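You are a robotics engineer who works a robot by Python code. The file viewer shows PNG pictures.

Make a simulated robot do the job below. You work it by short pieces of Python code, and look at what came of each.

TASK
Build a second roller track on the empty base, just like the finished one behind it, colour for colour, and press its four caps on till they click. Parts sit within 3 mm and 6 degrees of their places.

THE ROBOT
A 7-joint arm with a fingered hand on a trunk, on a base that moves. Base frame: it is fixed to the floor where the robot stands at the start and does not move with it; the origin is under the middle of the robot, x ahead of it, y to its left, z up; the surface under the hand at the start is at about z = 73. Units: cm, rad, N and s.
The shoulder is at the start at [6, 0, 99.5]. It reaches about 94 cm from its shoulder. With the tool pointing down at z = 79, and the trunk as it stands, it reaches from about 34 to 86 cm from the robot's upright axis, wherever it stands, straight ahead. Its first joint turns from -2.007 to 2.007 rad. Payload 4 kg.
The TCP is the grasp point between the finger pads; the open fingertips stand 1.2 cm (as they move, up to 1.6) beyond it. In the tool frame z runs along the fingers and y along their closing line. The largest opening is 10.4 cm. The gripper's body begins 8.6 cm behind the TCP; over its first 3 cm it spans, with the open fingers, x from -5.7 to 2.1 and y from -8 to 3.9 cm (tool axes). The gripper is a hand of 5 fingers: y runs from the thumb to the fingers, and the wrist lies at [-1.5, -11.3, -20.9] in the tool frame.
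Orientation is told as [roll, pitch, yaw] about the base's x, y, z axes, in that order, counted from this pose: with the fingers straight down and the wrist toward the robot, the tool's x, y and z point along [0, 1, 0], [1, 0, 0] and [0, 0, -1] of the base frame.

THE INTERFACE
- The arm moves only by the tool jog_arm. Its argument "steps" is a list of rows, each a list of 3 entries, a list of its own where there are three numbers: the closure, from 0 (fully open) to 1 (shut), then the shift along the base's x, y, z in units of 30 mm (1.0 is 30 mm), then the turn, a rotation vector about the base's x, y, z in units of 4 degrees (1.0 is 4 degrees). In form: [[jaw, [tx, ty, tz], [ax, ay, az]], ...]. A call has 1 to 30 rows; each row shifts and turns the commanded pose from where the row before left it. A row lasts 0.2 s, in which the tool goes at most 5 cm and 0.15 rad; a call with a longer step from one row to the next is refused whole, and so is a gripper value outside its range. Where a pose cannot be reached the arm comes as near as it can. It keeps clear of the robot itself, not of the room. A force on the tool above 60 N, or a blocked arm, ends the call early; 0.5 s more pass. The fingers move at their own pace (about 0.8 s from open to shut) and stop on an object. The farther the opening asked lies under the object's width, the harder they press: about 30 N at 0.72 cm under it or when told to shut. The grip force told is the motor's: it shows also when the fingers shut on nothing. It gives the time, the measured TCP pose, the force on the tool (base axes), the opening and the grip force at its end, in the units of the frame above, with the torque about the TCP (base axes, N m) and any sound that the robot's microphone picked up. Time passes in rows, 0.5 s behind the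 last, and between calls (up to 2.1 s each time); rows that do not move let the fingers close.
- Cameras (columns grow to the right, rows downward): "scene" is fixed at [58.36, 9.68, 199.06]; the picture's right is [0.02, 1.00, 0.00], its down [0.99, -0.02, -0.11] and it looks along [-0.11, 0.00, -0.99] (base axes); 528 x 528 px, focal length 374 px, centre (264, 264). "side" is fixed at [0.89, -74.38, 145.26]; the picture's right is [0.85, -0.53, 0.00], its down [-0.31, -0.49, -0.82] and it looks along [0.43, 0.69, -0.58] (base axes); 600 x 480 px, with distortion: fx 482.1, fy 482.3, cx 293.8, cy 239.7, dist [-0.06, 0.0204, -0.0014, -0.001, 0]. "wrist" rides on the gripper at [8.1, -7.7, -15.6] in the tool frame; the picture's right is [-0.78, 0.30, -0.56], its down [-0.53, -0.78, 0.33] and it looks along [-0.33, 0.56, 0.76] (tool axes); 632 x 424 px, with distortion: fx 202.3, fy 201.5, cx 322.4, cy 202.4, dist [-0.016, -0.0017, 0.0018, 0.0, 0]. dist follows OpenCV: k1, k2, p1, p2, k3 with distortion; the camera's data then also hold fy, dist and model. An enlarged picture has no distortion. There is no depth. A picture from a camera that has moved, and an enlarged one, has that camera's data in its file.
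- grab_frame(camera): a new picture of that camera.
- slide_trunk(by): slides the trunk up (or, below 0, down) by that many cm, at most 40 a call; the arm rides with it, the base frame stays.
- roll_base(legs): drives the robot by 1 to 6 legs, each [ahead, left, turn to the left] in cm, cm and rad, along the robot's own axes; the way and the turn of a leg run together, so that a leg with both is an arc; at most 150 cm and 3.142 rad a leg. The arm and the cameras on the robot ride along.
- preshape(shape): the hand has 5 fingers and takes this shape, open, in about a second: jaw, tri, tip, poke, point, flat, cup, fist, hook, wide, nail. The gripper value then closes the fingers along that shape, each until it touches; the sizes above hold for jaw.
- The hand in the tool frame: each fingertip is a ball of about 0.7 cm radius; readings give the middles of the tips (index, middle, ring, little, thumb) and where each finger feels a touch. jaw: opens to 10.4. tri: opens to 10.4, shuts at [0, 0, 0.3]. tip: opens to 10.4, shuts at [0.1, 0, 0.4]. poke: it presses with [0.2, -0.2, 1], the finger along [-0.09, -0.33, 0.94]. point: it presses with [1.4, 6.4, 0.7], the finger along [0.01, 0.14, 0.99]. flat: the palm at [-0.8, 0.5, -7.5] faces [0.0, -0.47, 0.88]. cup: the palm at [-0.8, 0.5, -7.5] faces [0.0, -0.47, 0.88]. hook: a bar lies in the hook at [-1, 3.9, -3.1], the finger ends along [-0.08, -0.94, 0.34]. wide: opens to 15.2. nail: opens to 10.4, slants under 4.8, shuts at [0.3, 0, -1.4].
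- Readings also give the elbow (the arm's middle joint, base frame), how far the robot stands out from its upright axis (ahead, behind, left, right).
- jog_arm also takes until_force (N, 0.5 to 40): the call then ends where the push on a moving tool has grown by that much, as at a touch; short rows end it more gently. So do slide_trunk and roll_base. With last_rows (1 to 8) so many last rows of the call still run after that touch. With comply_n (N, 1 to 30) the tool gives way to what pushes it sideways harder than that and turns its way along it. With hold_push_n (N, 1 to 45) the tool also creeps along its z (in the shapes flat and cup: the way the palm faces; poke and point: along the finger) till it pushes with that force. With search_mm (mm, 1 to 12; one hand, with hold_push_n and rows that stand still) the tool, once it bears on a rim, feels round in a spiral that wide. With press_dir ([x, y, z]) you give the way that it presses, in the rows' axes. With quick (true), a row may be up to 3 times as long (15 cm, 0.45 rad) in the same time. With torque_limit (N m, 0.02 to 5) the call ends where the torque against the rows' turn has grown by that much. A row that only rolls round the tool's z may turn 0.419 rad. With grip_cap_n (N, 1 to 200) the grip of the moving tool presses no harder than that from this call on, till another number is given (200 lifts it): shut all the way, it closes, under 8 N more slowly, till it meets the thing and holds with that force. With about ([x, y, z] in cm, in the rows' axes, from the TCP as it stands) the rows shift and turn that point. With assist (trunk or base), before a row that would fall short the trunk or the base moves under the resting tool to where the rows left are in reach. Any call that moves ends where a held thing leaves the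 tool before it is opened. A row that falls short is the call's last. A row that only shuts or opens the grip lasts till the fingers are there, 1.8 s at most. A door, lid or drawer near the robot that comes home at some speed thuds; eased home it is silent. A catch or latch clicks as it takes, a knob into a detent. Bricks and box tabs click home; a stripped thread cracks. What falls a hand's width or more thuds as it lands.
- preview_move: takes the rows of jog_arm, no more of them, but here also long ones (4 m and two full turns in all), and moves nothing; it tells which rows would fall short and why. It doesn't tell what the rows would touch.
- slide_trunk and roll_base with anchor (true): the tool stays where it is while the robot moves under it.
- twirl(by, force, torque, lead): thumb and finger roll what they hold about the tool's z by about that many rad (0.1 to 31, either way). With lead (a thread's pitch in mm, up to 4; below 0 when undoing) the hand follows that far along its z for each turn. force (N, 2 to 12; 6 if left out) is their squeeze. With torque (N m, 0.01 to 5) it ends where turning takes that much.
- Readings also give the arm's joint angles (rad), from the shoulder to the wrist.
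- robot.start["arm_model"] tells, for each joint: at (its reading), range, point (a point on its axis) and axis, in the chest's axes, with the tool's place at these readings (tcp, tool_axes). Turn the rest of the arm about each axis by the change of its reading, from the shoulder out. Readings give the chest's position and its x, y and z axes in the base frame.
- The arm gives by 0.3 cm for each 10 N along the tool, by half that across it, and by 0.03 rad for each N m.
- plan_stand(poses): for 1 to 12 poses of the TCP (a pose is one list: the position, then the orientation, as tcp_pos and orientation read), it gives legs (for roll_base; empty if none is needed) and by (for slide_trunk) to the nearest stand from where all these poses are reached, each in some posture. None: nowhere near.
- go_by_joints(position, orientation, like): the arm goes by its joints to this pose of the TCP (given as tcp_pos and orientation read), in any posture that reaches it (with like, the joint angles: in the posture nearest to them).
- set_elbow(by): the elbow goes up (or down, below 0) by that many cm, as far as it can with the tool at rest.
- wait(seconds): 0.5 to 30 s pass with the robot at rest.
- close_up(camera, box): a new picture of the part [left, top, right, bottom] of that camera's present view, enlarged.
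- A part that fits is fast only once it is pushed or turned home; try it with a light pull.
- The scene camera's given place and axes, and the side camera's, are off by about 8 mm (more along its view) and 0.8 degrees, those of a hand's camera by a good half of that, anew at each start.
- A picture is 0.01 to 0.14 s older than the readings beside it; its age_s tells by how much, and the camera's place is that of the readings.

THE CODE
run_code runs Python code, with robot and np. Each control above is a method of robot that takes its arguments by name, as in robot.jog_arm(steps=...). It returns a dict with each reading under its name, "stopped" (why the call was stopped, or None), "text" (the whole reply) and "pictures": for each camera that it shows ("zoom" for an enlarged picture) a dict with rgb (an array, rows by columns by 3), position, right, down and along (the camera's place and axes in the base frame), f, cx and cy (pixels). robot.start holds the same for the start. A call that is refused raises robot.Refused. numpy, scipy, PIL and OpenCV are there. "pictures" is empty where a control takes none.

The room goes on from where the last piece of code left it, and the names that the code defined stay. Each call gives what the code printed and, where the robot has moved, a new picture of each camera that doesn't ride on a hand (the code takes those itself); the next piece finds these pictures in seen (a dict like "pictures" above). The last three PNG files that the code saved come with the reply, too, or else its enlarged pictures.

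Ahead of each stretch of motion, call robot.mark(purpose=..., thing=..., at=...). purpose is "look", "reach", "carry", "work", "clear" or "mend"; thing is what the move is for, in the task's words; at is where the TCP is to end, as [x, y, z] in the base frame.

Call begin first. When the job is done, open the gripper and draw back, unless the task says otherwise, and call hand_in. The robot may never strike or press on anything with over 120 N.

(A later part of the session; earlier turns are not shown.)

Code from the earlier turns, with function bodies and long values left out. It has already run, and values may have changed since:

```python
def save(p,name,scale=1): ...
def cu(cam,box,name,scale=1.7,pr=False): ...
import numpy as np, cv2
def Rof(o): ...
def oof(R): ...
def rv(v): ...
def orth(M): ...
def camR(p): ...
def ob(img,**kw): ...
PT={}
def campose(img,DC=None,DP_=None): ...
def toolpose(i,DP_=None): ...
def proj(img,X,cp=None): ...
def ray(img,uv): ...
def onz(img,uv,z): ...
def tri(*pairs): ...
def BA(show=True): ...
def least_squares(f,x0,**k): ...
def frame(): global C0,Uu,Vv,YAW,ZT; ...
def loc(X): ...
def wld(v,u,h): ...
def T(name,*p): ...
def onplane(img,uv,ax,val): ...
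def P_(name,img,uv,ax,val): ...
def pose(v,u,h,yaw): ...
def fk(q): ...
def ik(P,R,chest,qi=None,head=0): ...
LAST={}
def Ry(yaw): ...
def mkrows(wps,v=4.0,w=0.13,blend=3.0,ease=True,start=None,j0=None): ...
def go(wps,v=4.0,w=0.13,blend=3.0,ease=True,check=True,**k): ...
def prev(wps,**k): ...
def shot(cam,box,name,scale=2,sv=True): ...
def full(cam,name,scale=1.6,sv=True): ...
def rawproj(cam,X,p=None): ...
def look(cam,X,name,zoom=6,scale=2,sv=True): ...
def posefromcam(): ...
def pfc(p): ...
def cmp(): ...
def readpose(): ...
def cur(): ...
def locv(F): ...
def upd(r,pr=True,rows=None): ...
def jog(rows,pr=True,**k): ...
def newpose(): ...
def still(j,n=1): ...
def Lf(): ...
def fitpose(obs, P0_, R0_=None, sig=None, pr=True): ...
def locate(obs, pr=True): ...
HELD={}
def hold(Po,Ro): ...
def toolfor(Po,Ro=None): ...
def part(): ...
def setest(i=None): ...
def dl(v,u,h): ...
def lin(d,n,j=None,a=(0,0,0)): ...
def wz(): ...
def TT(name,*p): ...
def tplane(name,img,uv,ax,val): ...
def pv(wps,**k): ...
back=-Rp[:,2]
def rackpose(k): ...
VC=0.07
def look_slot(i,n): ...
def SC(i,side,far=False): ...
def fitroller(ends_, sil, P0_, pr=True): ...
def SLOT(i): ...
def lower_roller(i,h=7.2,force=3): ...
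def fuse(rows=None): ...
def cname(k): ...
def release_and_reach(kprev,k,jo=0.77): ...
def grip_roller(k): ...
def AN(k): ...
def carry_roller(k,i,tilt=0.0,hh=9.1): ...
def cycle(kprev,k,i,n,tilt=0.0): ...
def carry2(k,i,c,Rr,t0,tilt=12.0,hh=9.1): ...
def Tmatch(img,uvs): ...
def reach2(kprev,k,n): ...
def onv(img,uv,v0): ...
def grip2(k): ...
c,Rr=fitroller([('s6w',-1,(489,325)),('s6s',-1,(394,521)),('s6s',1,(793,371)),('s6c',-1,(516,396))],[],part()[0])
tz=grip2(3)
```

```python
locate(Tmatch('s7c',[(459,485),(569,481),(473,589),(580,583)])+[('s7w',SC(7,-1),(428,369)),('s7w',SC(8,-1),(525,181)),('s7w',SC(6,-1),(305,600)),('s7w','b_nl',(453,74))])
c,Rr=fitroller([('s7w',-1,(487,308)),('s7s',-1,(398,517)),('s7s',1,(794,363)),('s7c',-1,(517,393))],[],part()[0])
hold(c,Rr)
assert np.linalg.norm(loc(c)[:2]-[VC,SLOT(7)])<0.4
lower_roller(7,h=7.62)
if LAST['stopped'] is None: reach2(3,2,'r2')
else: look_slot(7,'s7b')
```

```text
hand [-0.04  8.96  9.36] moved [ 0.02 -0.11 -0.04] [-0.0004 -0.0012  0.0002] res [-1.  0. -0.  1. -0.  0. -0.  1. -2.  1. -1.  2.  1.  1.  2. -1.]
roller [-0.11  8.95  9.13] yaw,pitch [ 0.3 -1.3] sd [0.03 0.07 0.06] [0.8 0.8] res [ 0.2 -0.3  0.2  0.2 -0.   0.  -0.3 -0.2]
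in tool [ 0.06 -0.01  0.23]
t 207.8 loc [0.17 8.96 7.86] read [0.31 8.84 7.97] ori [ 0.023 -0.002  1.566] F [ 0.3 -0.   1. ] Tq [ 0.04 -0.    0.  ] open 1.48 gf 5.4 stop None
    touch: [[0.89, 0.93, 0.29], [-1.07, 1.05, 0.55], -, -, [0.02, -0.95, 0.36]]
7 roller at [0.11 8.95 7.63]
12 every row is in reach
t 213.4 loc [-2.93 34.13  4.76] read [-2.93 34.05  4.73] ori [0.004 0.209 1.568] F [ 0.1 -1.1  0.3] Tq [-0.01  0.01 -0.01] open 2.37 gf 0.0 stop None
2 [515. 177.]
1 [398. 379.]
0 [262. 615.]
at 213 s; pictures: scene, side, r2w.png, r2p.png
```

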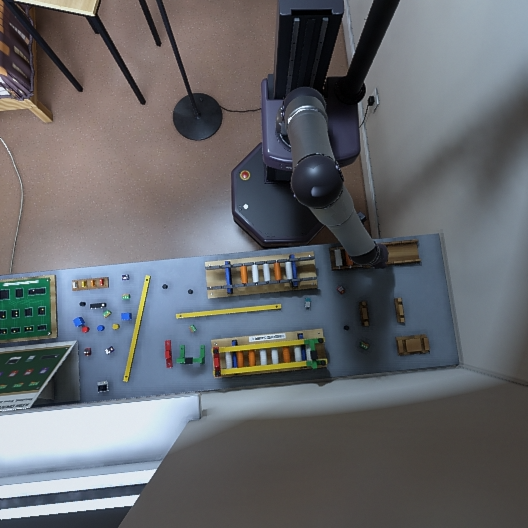

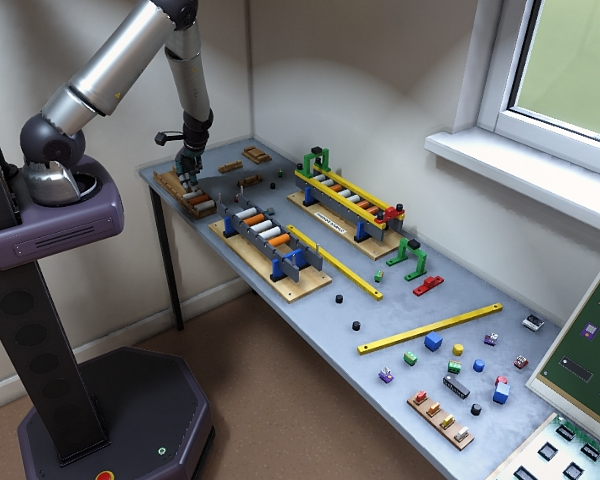

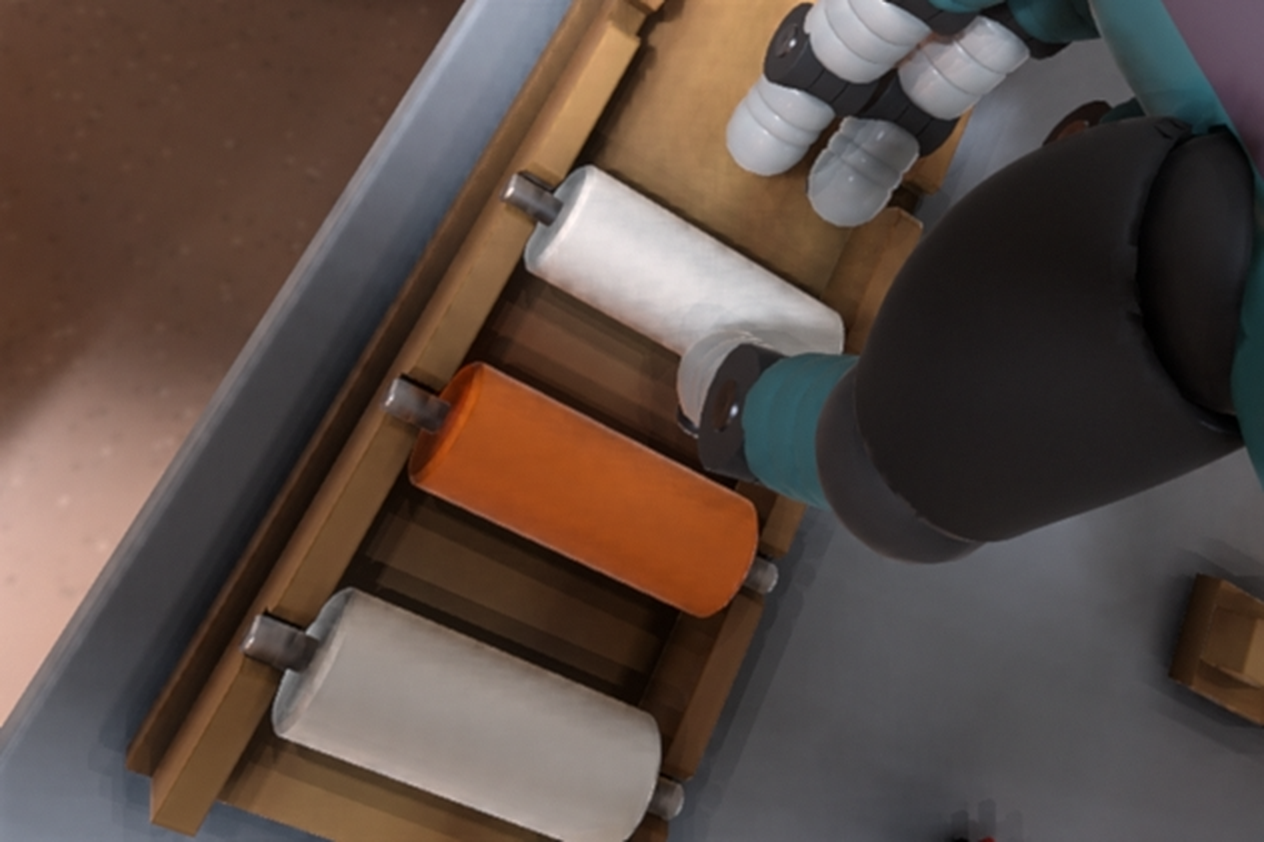

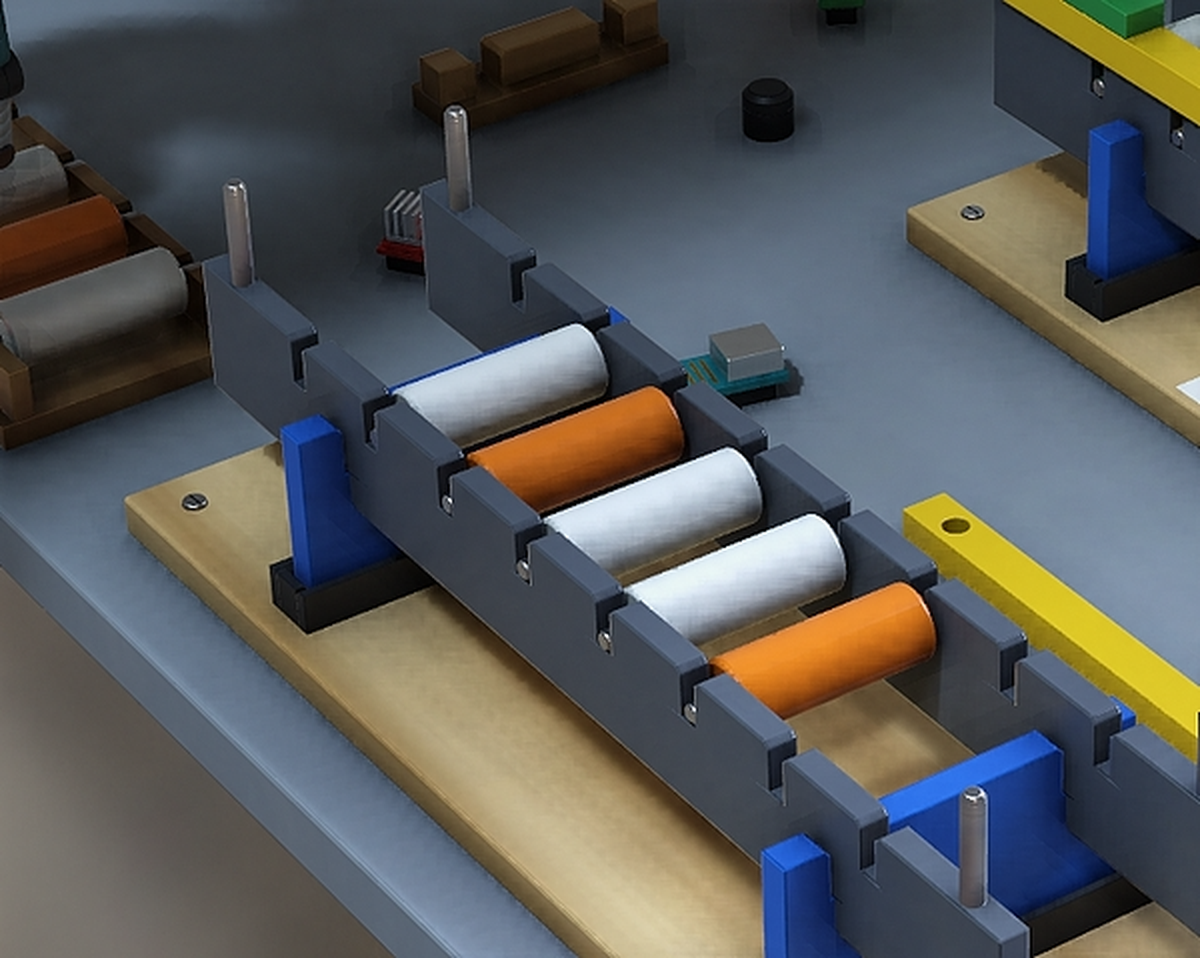

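```python
locate([('r2w',AN(2),(510,188)),('r2w',AN(1),(392,395)),('r2w',AN(0),(252,635))])
tz=grip2(2)
if tz<0.40 or LAST['mean force'][2]>1.5:
    carry2(2,8,wld(-3.0,26.38+3.6*2,2.07),Lf(),12,tilt=0); look_slot(8,'s8'); look('scene',wld(0,SLOT(8),10),'s8c')
else: look('wrist',wld(-3,31,2.5),'a3',zoom=3,scale=2)
```

```text
hand [-2.91 34.28  4.72] moved [ 0.02  0.14 -0.04] [ 0.0002 -0.0001 -0.0002] res [ 0.  1. -1. -1.  1. -1.]
t 215.1 loc [-3.   33.68  2.35] read [-2.95 33.66  2.57] ori [-0.001  0.211  1.572] F [-0.2  1.5  1.1] Tq [-0.05  0.03  0.  ] open 2.37 gf 0.1 stop None
    touch: [-, -, -, -, [0.27, -2.81, 0.56]]
t 216.3 loc [-3.02 33.67  2.38] read [-2.98 33.62  2.59] ori [-0.002  0.211  1.573] F [ 0.6  0.2 -0.5] Tq [-0.01 -0.01 -0.03] open 1.42 gf 5.9 stop None
    mean force: [0.12, 0.33, 0.07] | touch: [[0.96, 0.94, 0.45], [-0.95, 0.99, 0.52], -, -, [0.03, -1.02, 0.3]]
[[0.93, 1.56, 0.49], [-0.9, 1.51, 0.51], [-2.51, -0.65, -6.13], [-3.54, -0.81, -6.59], [0.01, -1.51, 0.26]]
touch z 0.42
at 216 s; pictures: scene, side, a3.png
```

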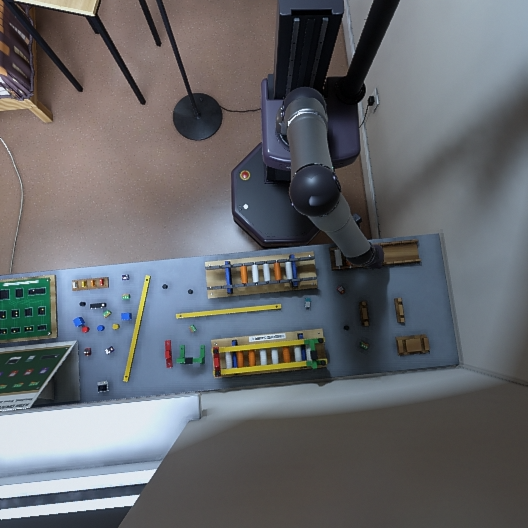

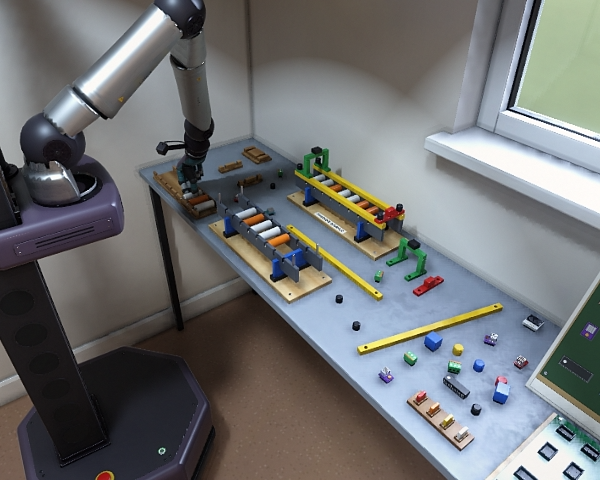

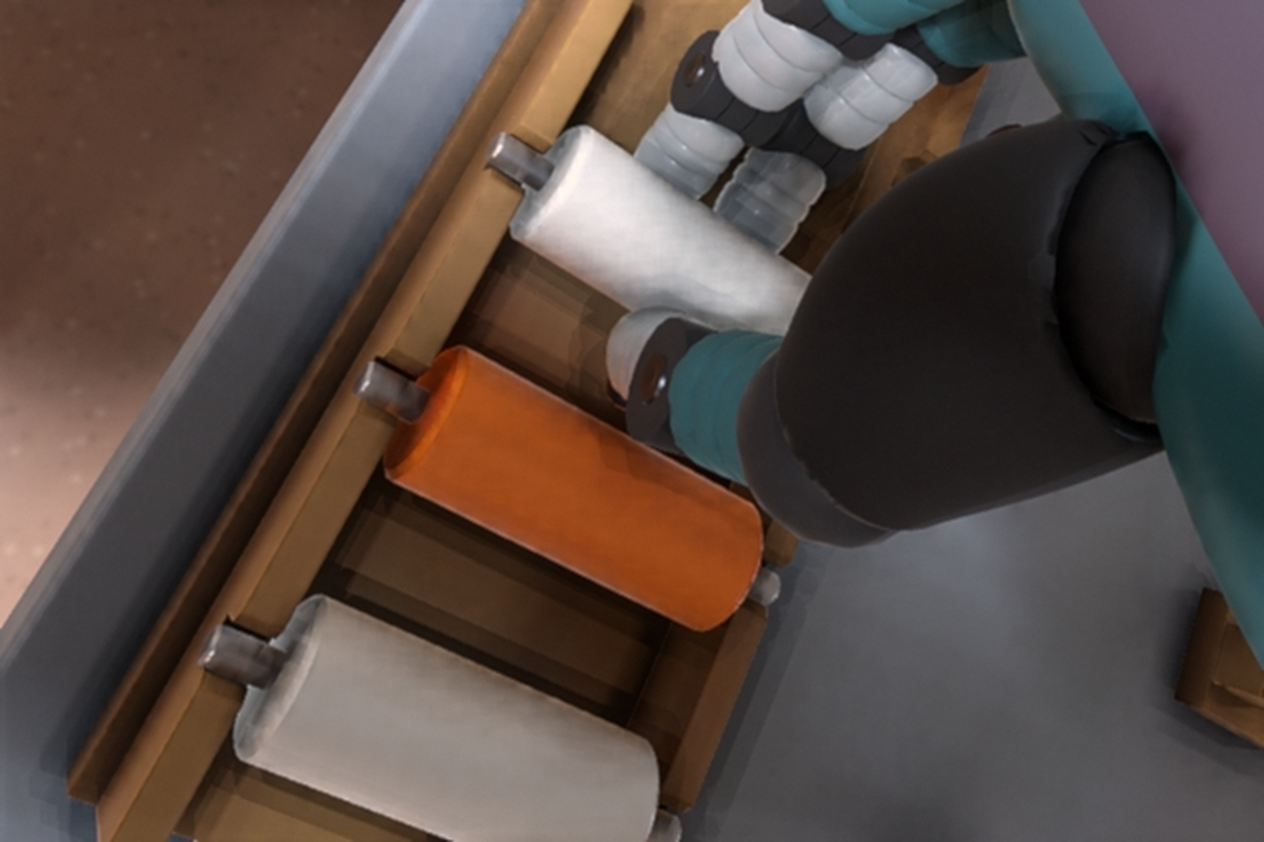

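```python
locate([('a3',AN(2),(496,149)),('a3',AN(1),(364,380)),('a3',AN(0),(210,647))])
c2=wld(-3.0,26.38+3.6*2,2.07); hold(c2,Lf())
if HELD['t'][2]>0.27:
    jog(lin(-back*(HELD['t'][2]-0.13),1,1.0)+still(1.0,2))
    hold(c2,Lf())
carry2(2,8,c2,Lf(),12,tilt=0); look_slot(8,'s8'); look('scene',wld(0,SLOT(8),10),'s8c')
```

```text
hand [-2.99 33.69  2.3 ] moved [ 0.02  0.03 -0.09] [ 0.     -0.0001  0.0001] res [-2.  3.  1. -2.  1. -0.]
in tool [ 0.01 -0.06  0.25]
in tool [ 0.01 -0.06  0.25]
12 every row is in reach
t 219.7 loc [-0.08 12.67  9.49] read [-0.07 12.53  9.52] ori [0.    0.001 1.575] F [-0.2 -1.2 -0.4] Tq [-0.01  0.01  0.  ] open 1.33 gf 6.5 stop None
    touch: [[0.82, 1.0, 0.43], [-0.81, 0.92, 0.54], -, -, [0.11, -0.95, 0.29]]
[[0.93, 1.56, 0.49], [-0.75, 1.45, 0.44], [-2.57, -0.45, -6.55], [-3.67, -0.59, -7.09], [-0.03, -1.62, 0.28]] [0.803, 0.901, 0.705, 1.854, 0.105, 0.756, -1.984]
at 220 s; pictures: scene, side, s8w.png, s8s.png, s8c.png
```

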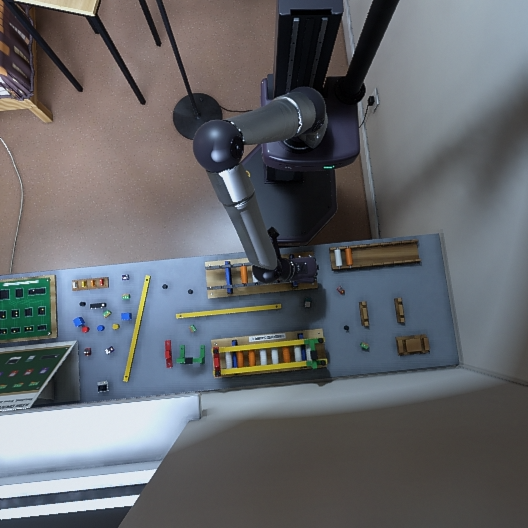

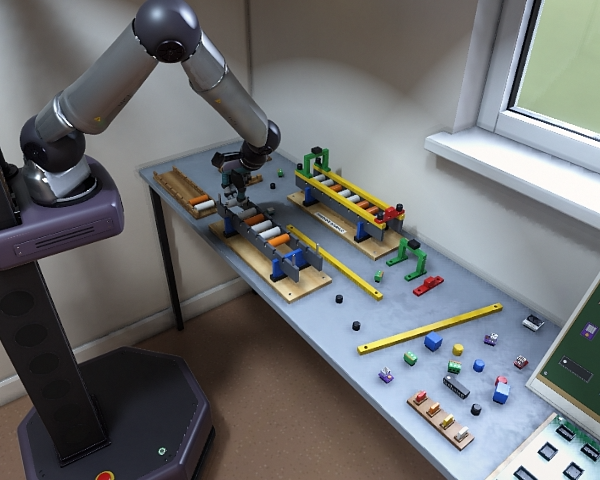

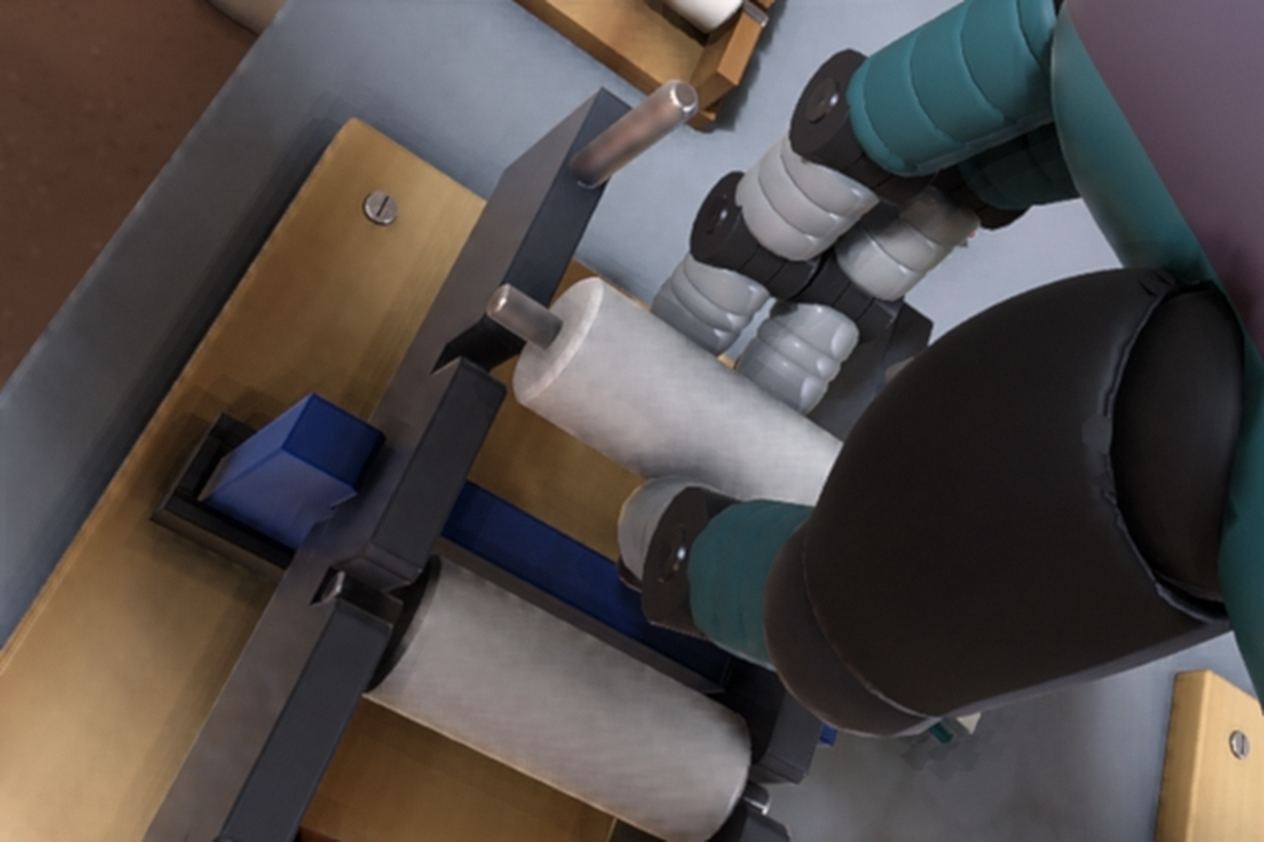

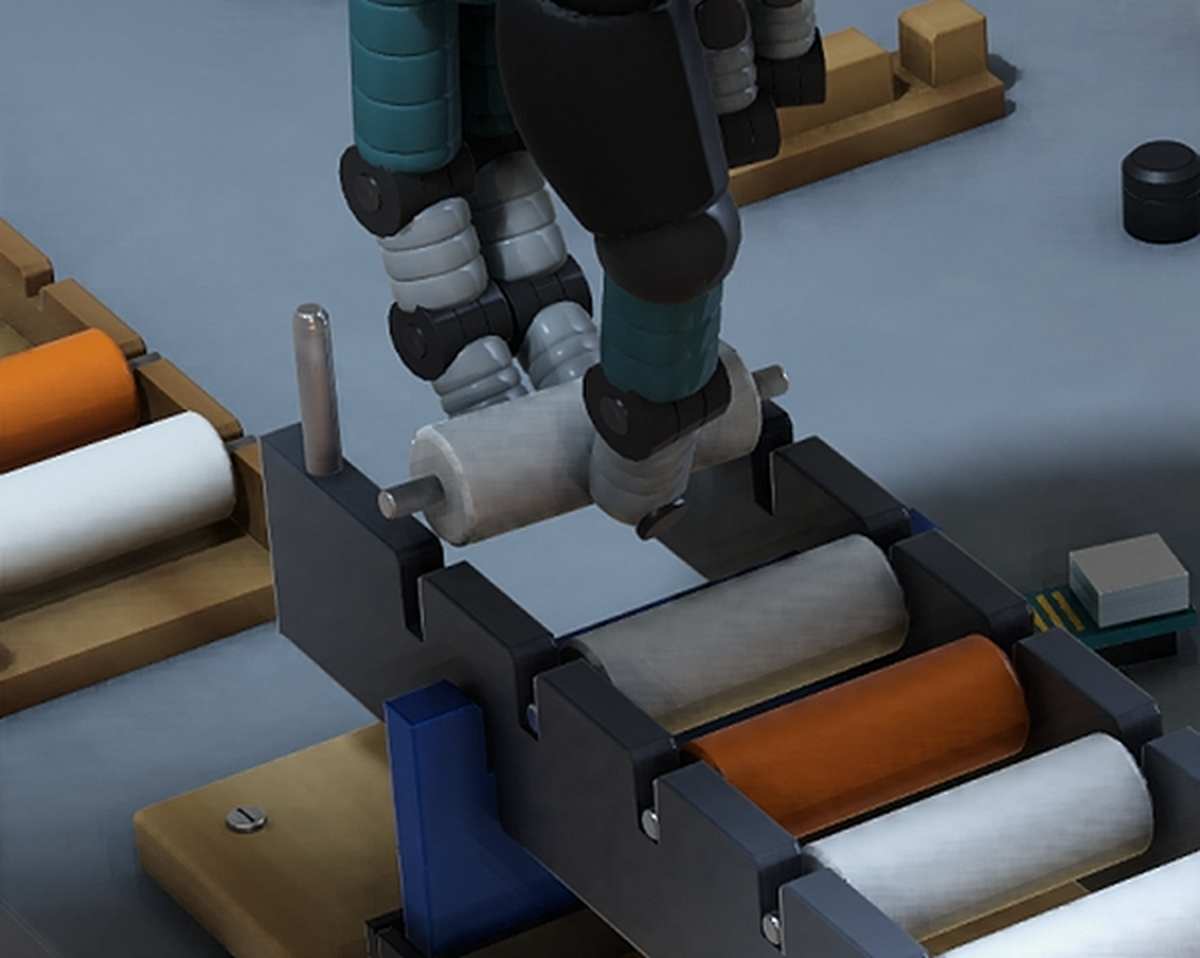

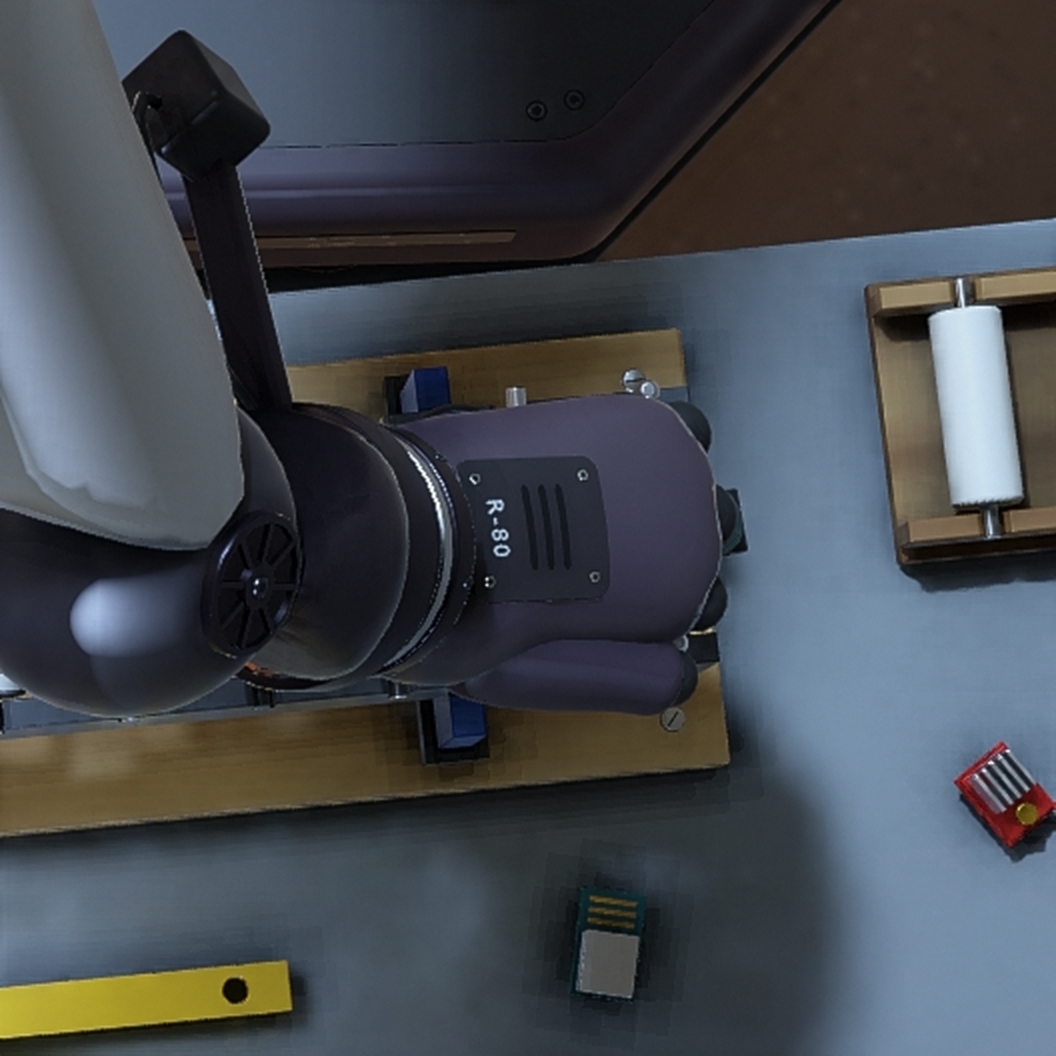

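```python
locate(Tmatch('s8c',[(475,479),(583,475),(490,581),(595,577)])+[('s8w',SC(8,-1),(430,377)),('s8w',SC(7,-1),(311,606)),('s8w','b_nl',(379,207))])
c,Rr=fitroller([('s8w',-1,(497,301)),('s8s',-1,(386,504)),('s8s',1,(782,378)),('s8c',-1,(515,388))],[],part()[0])
hold(c,Rr)
assert np.linalg.norm(loc(c)[:2]-[VC,SLOT(8)])<0.4
VC=0.04
lower_roller(8,h=7.62)
look_slot(8,'s8b')
```

```text
hand [-0.15 12.7   9.46] moved [-0.07  0.03 -0.03] [-0.0007 -0.0001 -0.0003] res [-1. -1. -1. -0. -0.  1. -1. -0. -1. -1. -3.  1.  2.  0.]
roller [-0.15 12.67  9.09] yaw,pitch [-0.4  1.6] sd [0.03 0.07 0.06] [0.9 0.7] res [ 0.  -0.4  0.2  0.1  0.  -0.  -0.3  0.2]
in tool [-0.   -0.03  0.37]
t 221.6 loc [ 0.05 12.57  8.  ] read [ 0.09 12.54  8.05] ori [-0.03   0.003  1.583] F [-0.9  1.   0.9] Tq [-0.01  0.    0.  ] open 1.28 gf 6.2 stop None
    touch: [[0.89, 1.07, 0.4], [-0.81, 0.88, 0.53], -, -, [0.03, -0.94, 0.34]]
7 roller at [ 0.06 12.54  7.63]
at 222 s; pictures: scene, side, s8bw.png, s8bs.png
```

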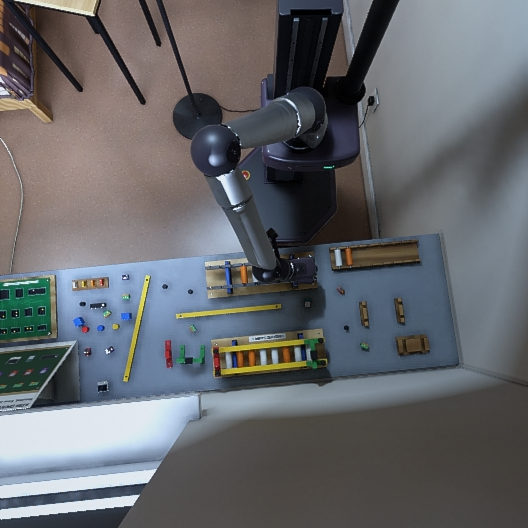

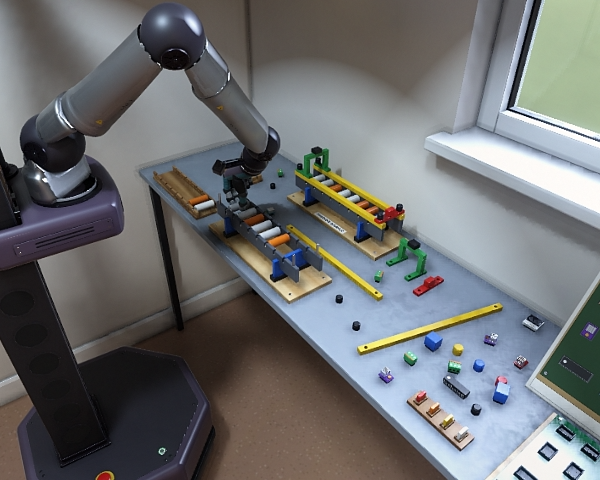

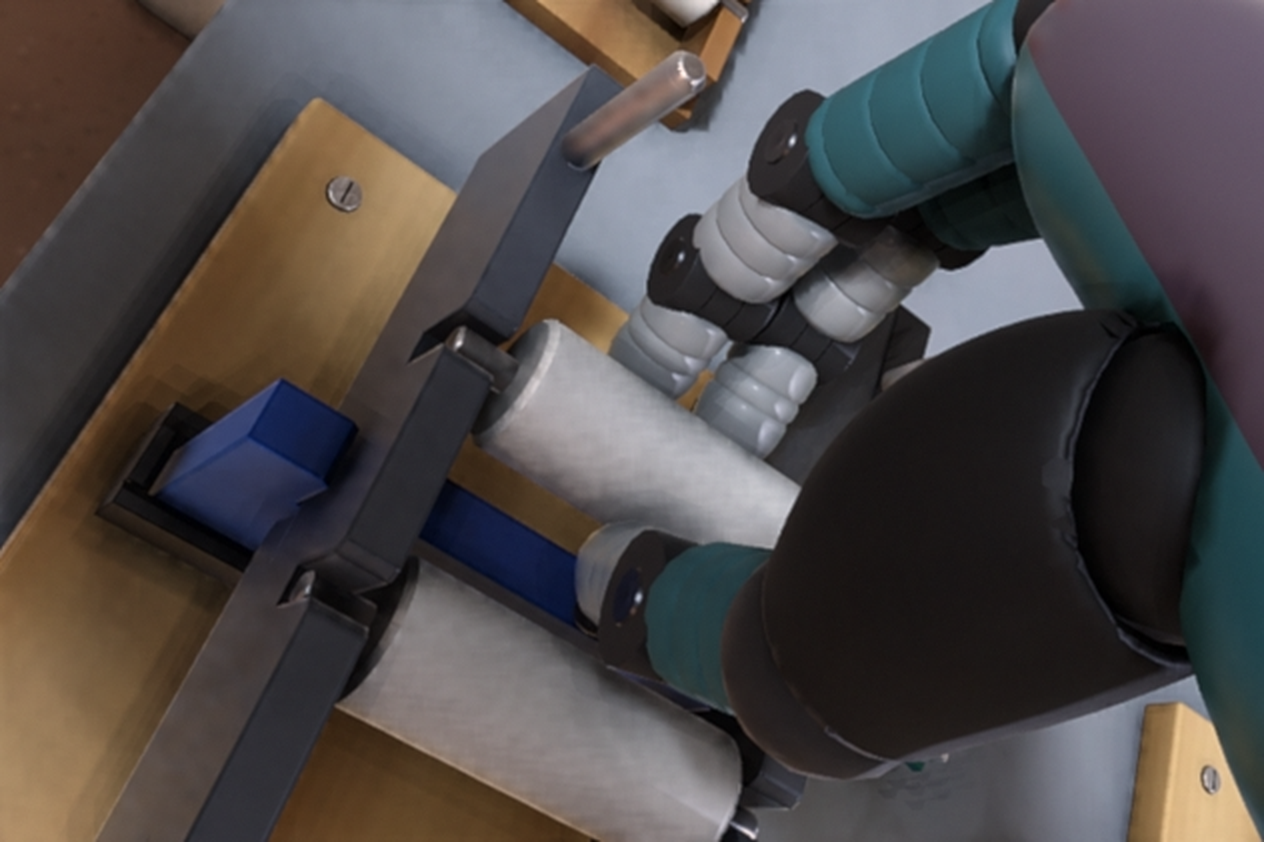

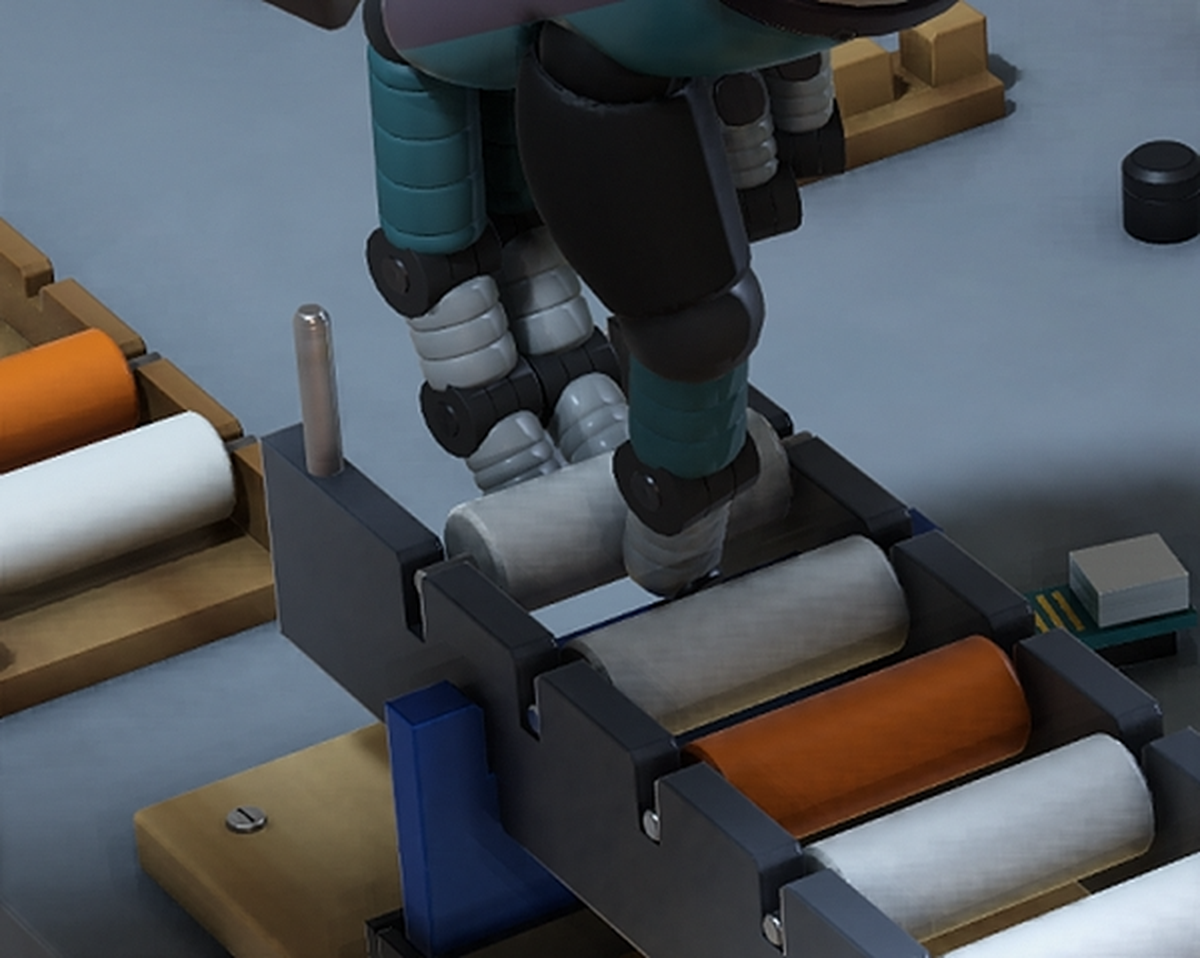

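```python
locate([('s8bw',SC(8,-1),(409,364)),('s8bw',SC(7,-1),(277,607)),('s8bw','b_nl',(343,193))])
print(loc(part()[0]).round(2))
def onu(img,uv,u0):
    t,e=ray(img,uv); s=(u0-loc(t)[1])/locv(e)[1]; return loc(t+s*e).round(2)
print(loc(onz('s8bw',(456,339),ZT+7.68)).round(2), proj('s8bw',part()[0]-3.68*Vv).round(0), proj('s8bs',part()[0]-3.68*Vv).round(0))
for i in (4,5,6,7): print(i,proj('s8bs',wld(-3.64,SLOT(i),7.1)).round(0))
```

```text
hand [ 0.24 12.54  7.99] moved [ 0.19 -0.04 -0.01] [ 0.0002 -0.0006 -0.0004] res [-1. -0. -0.  0.  3.  1.]
[ 0.25 12.5   7.62]
[-3.43 12.52  7.68] [454. 341.] [422. 586.]
4 [ 900. 1036.]
5 [771. 925.]
6 [647. 818.]
7 [527. 715.]
at 222 s; pictures: none, as the robot has not moved
```

```python
jog(lin(dl(-0.19,0.02,0),1,1.0),pr=False)
reach2(2,1,'r1')
print(loc(PT['b_nl']).round(2))
```

```text
10 every row is in reach
t 227.3 loc [-3.01 30.82  4.97] read [-3.05 30.79  4.98] ori [0.002 0.206 1.569] F [ 0.1 -0.1 -1.6] Tq [-0.02 -0.01  0.02] open 2.57 gf 0.0 stop None
1 [514. 175.]
0 [396. 379.]
[-4.8  17.    1.27]
at 227 s; pictures: scene, side, r1w.png, r1p.png
```

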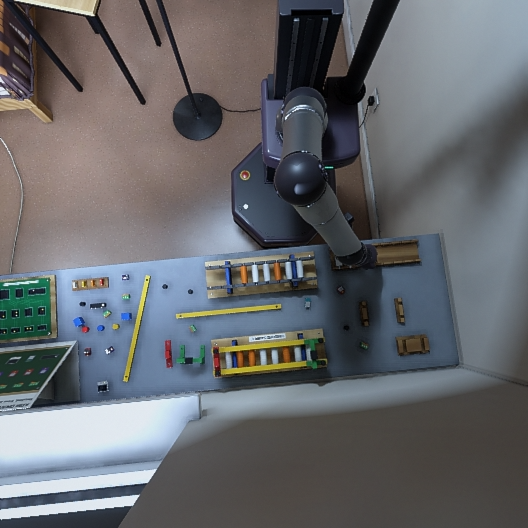

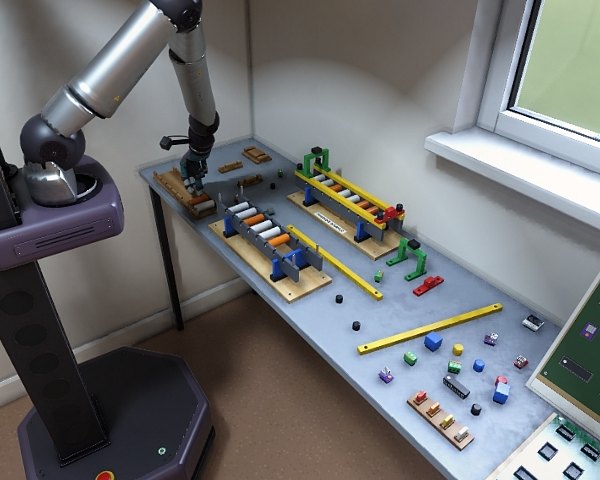

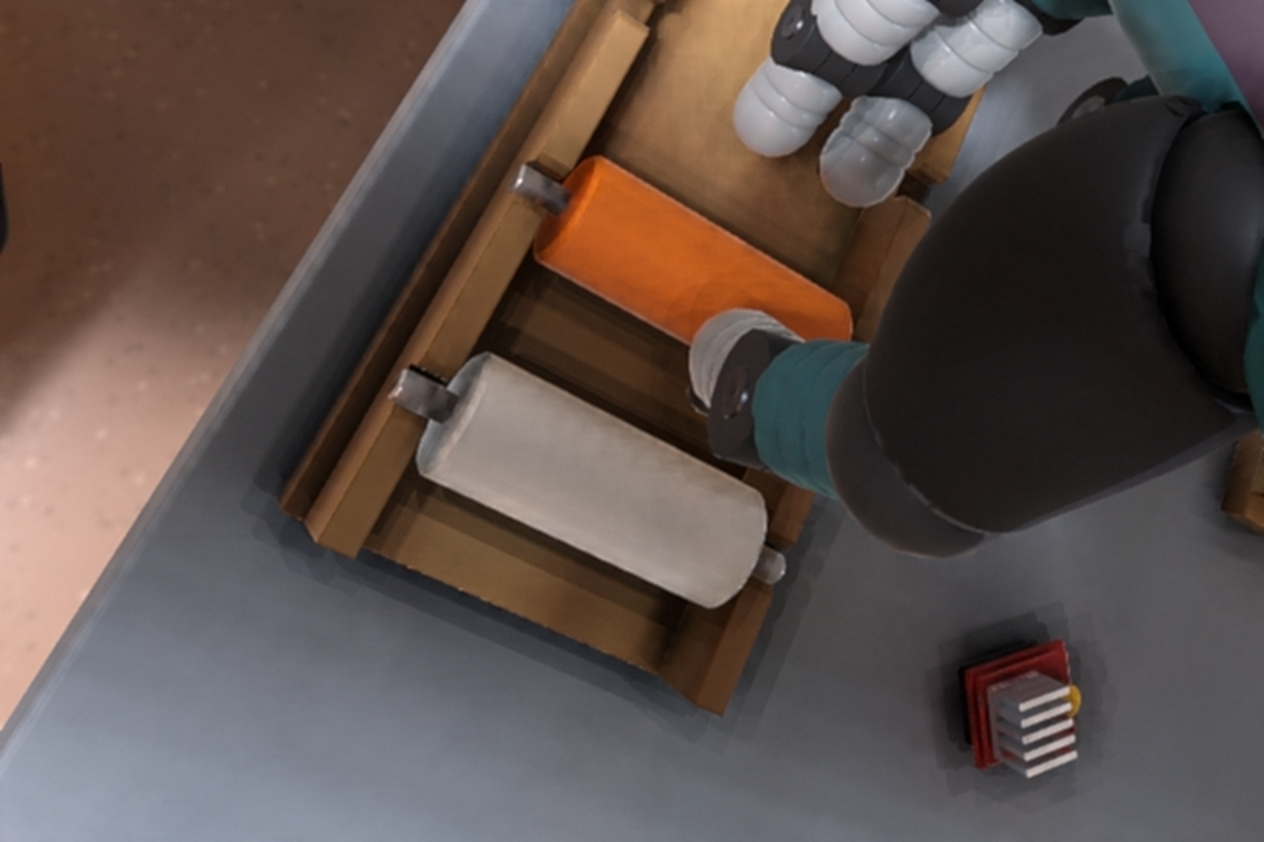

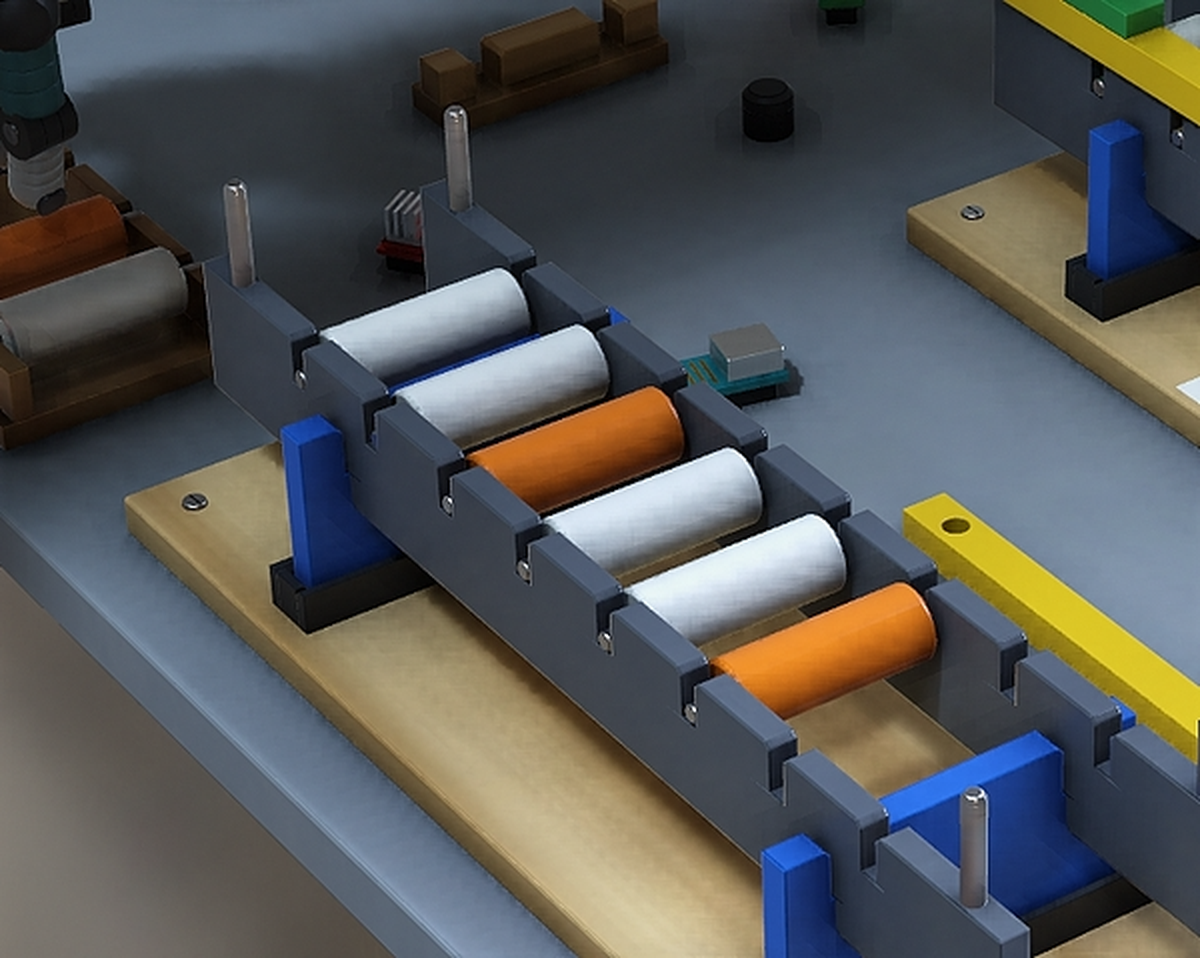

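```python
RC=np.array([0,-0.08,0.22])
locate([('r1w',AN(1),(519,179)),('r1w',AN(0),(398,385))])
tz=grip2(1)
if tz<0.40 or LAST['mean force'][2]>1.5:
    carry2(1,2,wld(-3.0,26.38+3.6*1,2.07),Lf(),12,tilt=0); look_slot(2,'s2'); look('scene',wld(0,SLOT(2),10),'s2c')
else: look('wrist',wld(-3,27.5,2.5),'a3',zoom=3,scale=2)
```

```text
hand [-3.05 30.82  4.95] moved [-0.03  0.   -0.02] [-0.      0.      0.0001] res [-1.  0.  1. -0.]
t 229.4 loc [-3.   30.1   2.51] read [-3.   30.    2.55] ori [-0.004  0.208  1.567] F [0.3 2.6 1.2] Tq [-0.03 -0.02 -0.03] open 2.52 gf 0.1 stop stopped in row 6: the force on the tool changed by as much as was asked; the commanded pose now lies on the row's line, as far along as the tool got
    touch: [-, -, -, -, [0.3, -2.82, 0.57]] | stopped in row 6: the force on the tool changed by as much as was asked; the commanded pose now lies on the row's line, as far along as the tool got
t 230.8 loc [-3.   30.08  2.5 ] read [-3.   29.95  2.53] ori [-0.004  0.208  1.567] F [0.1 0.5 0.1] Tq [-0.01  0.03  0.04] open 1.72 gf 6.6 stop None
    mean force: [0.07, 0.39, 0.12] | touch: [[0.91, 1.0, 0.42], [-0.9, 1.0, 0.35], -, -, [0.02, -1.02, 0.31]]
[[0.89, 1.6, 0.41], [-0.88, 1.54, 0.29], [-2.38, -0.67, -6.11], [-3.61, -0.91, -6.71], [-0.09, -1.48, 0.24]]
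touch z 0.36
in tool [ 0.   -0.01  0.44]
17 every row is in reach
t 235.5 loc [ 0.08 -8.96  9.44] read [ 0.07 -9.08  9.5 ] ori [-0.003  0.     1.569] F [ 0.4  0.4 -0.5] Tq [-0.01  0.02  0.02] open 1.62 gf 6.1 stop None
    touch: [[0.89, 1.01, 0.34], [-0.89, 1.11, 0.34], -, -, [0.01, -1.01, 0.44]]
[[0.89, 1.6, 0.41], [-0.88, 1.54, 0.29], [-2.44, -0.47, -6.47], [-3.71, -0.65, -7.08], [-0.09, -1.48, 0.24]] [1.056, 1.058, 0.641, 1.421, -0.052, 1.194, -2.194]
at 236 s; pictures: scene, side, s2w.png, s2s.png, s2c.png
```

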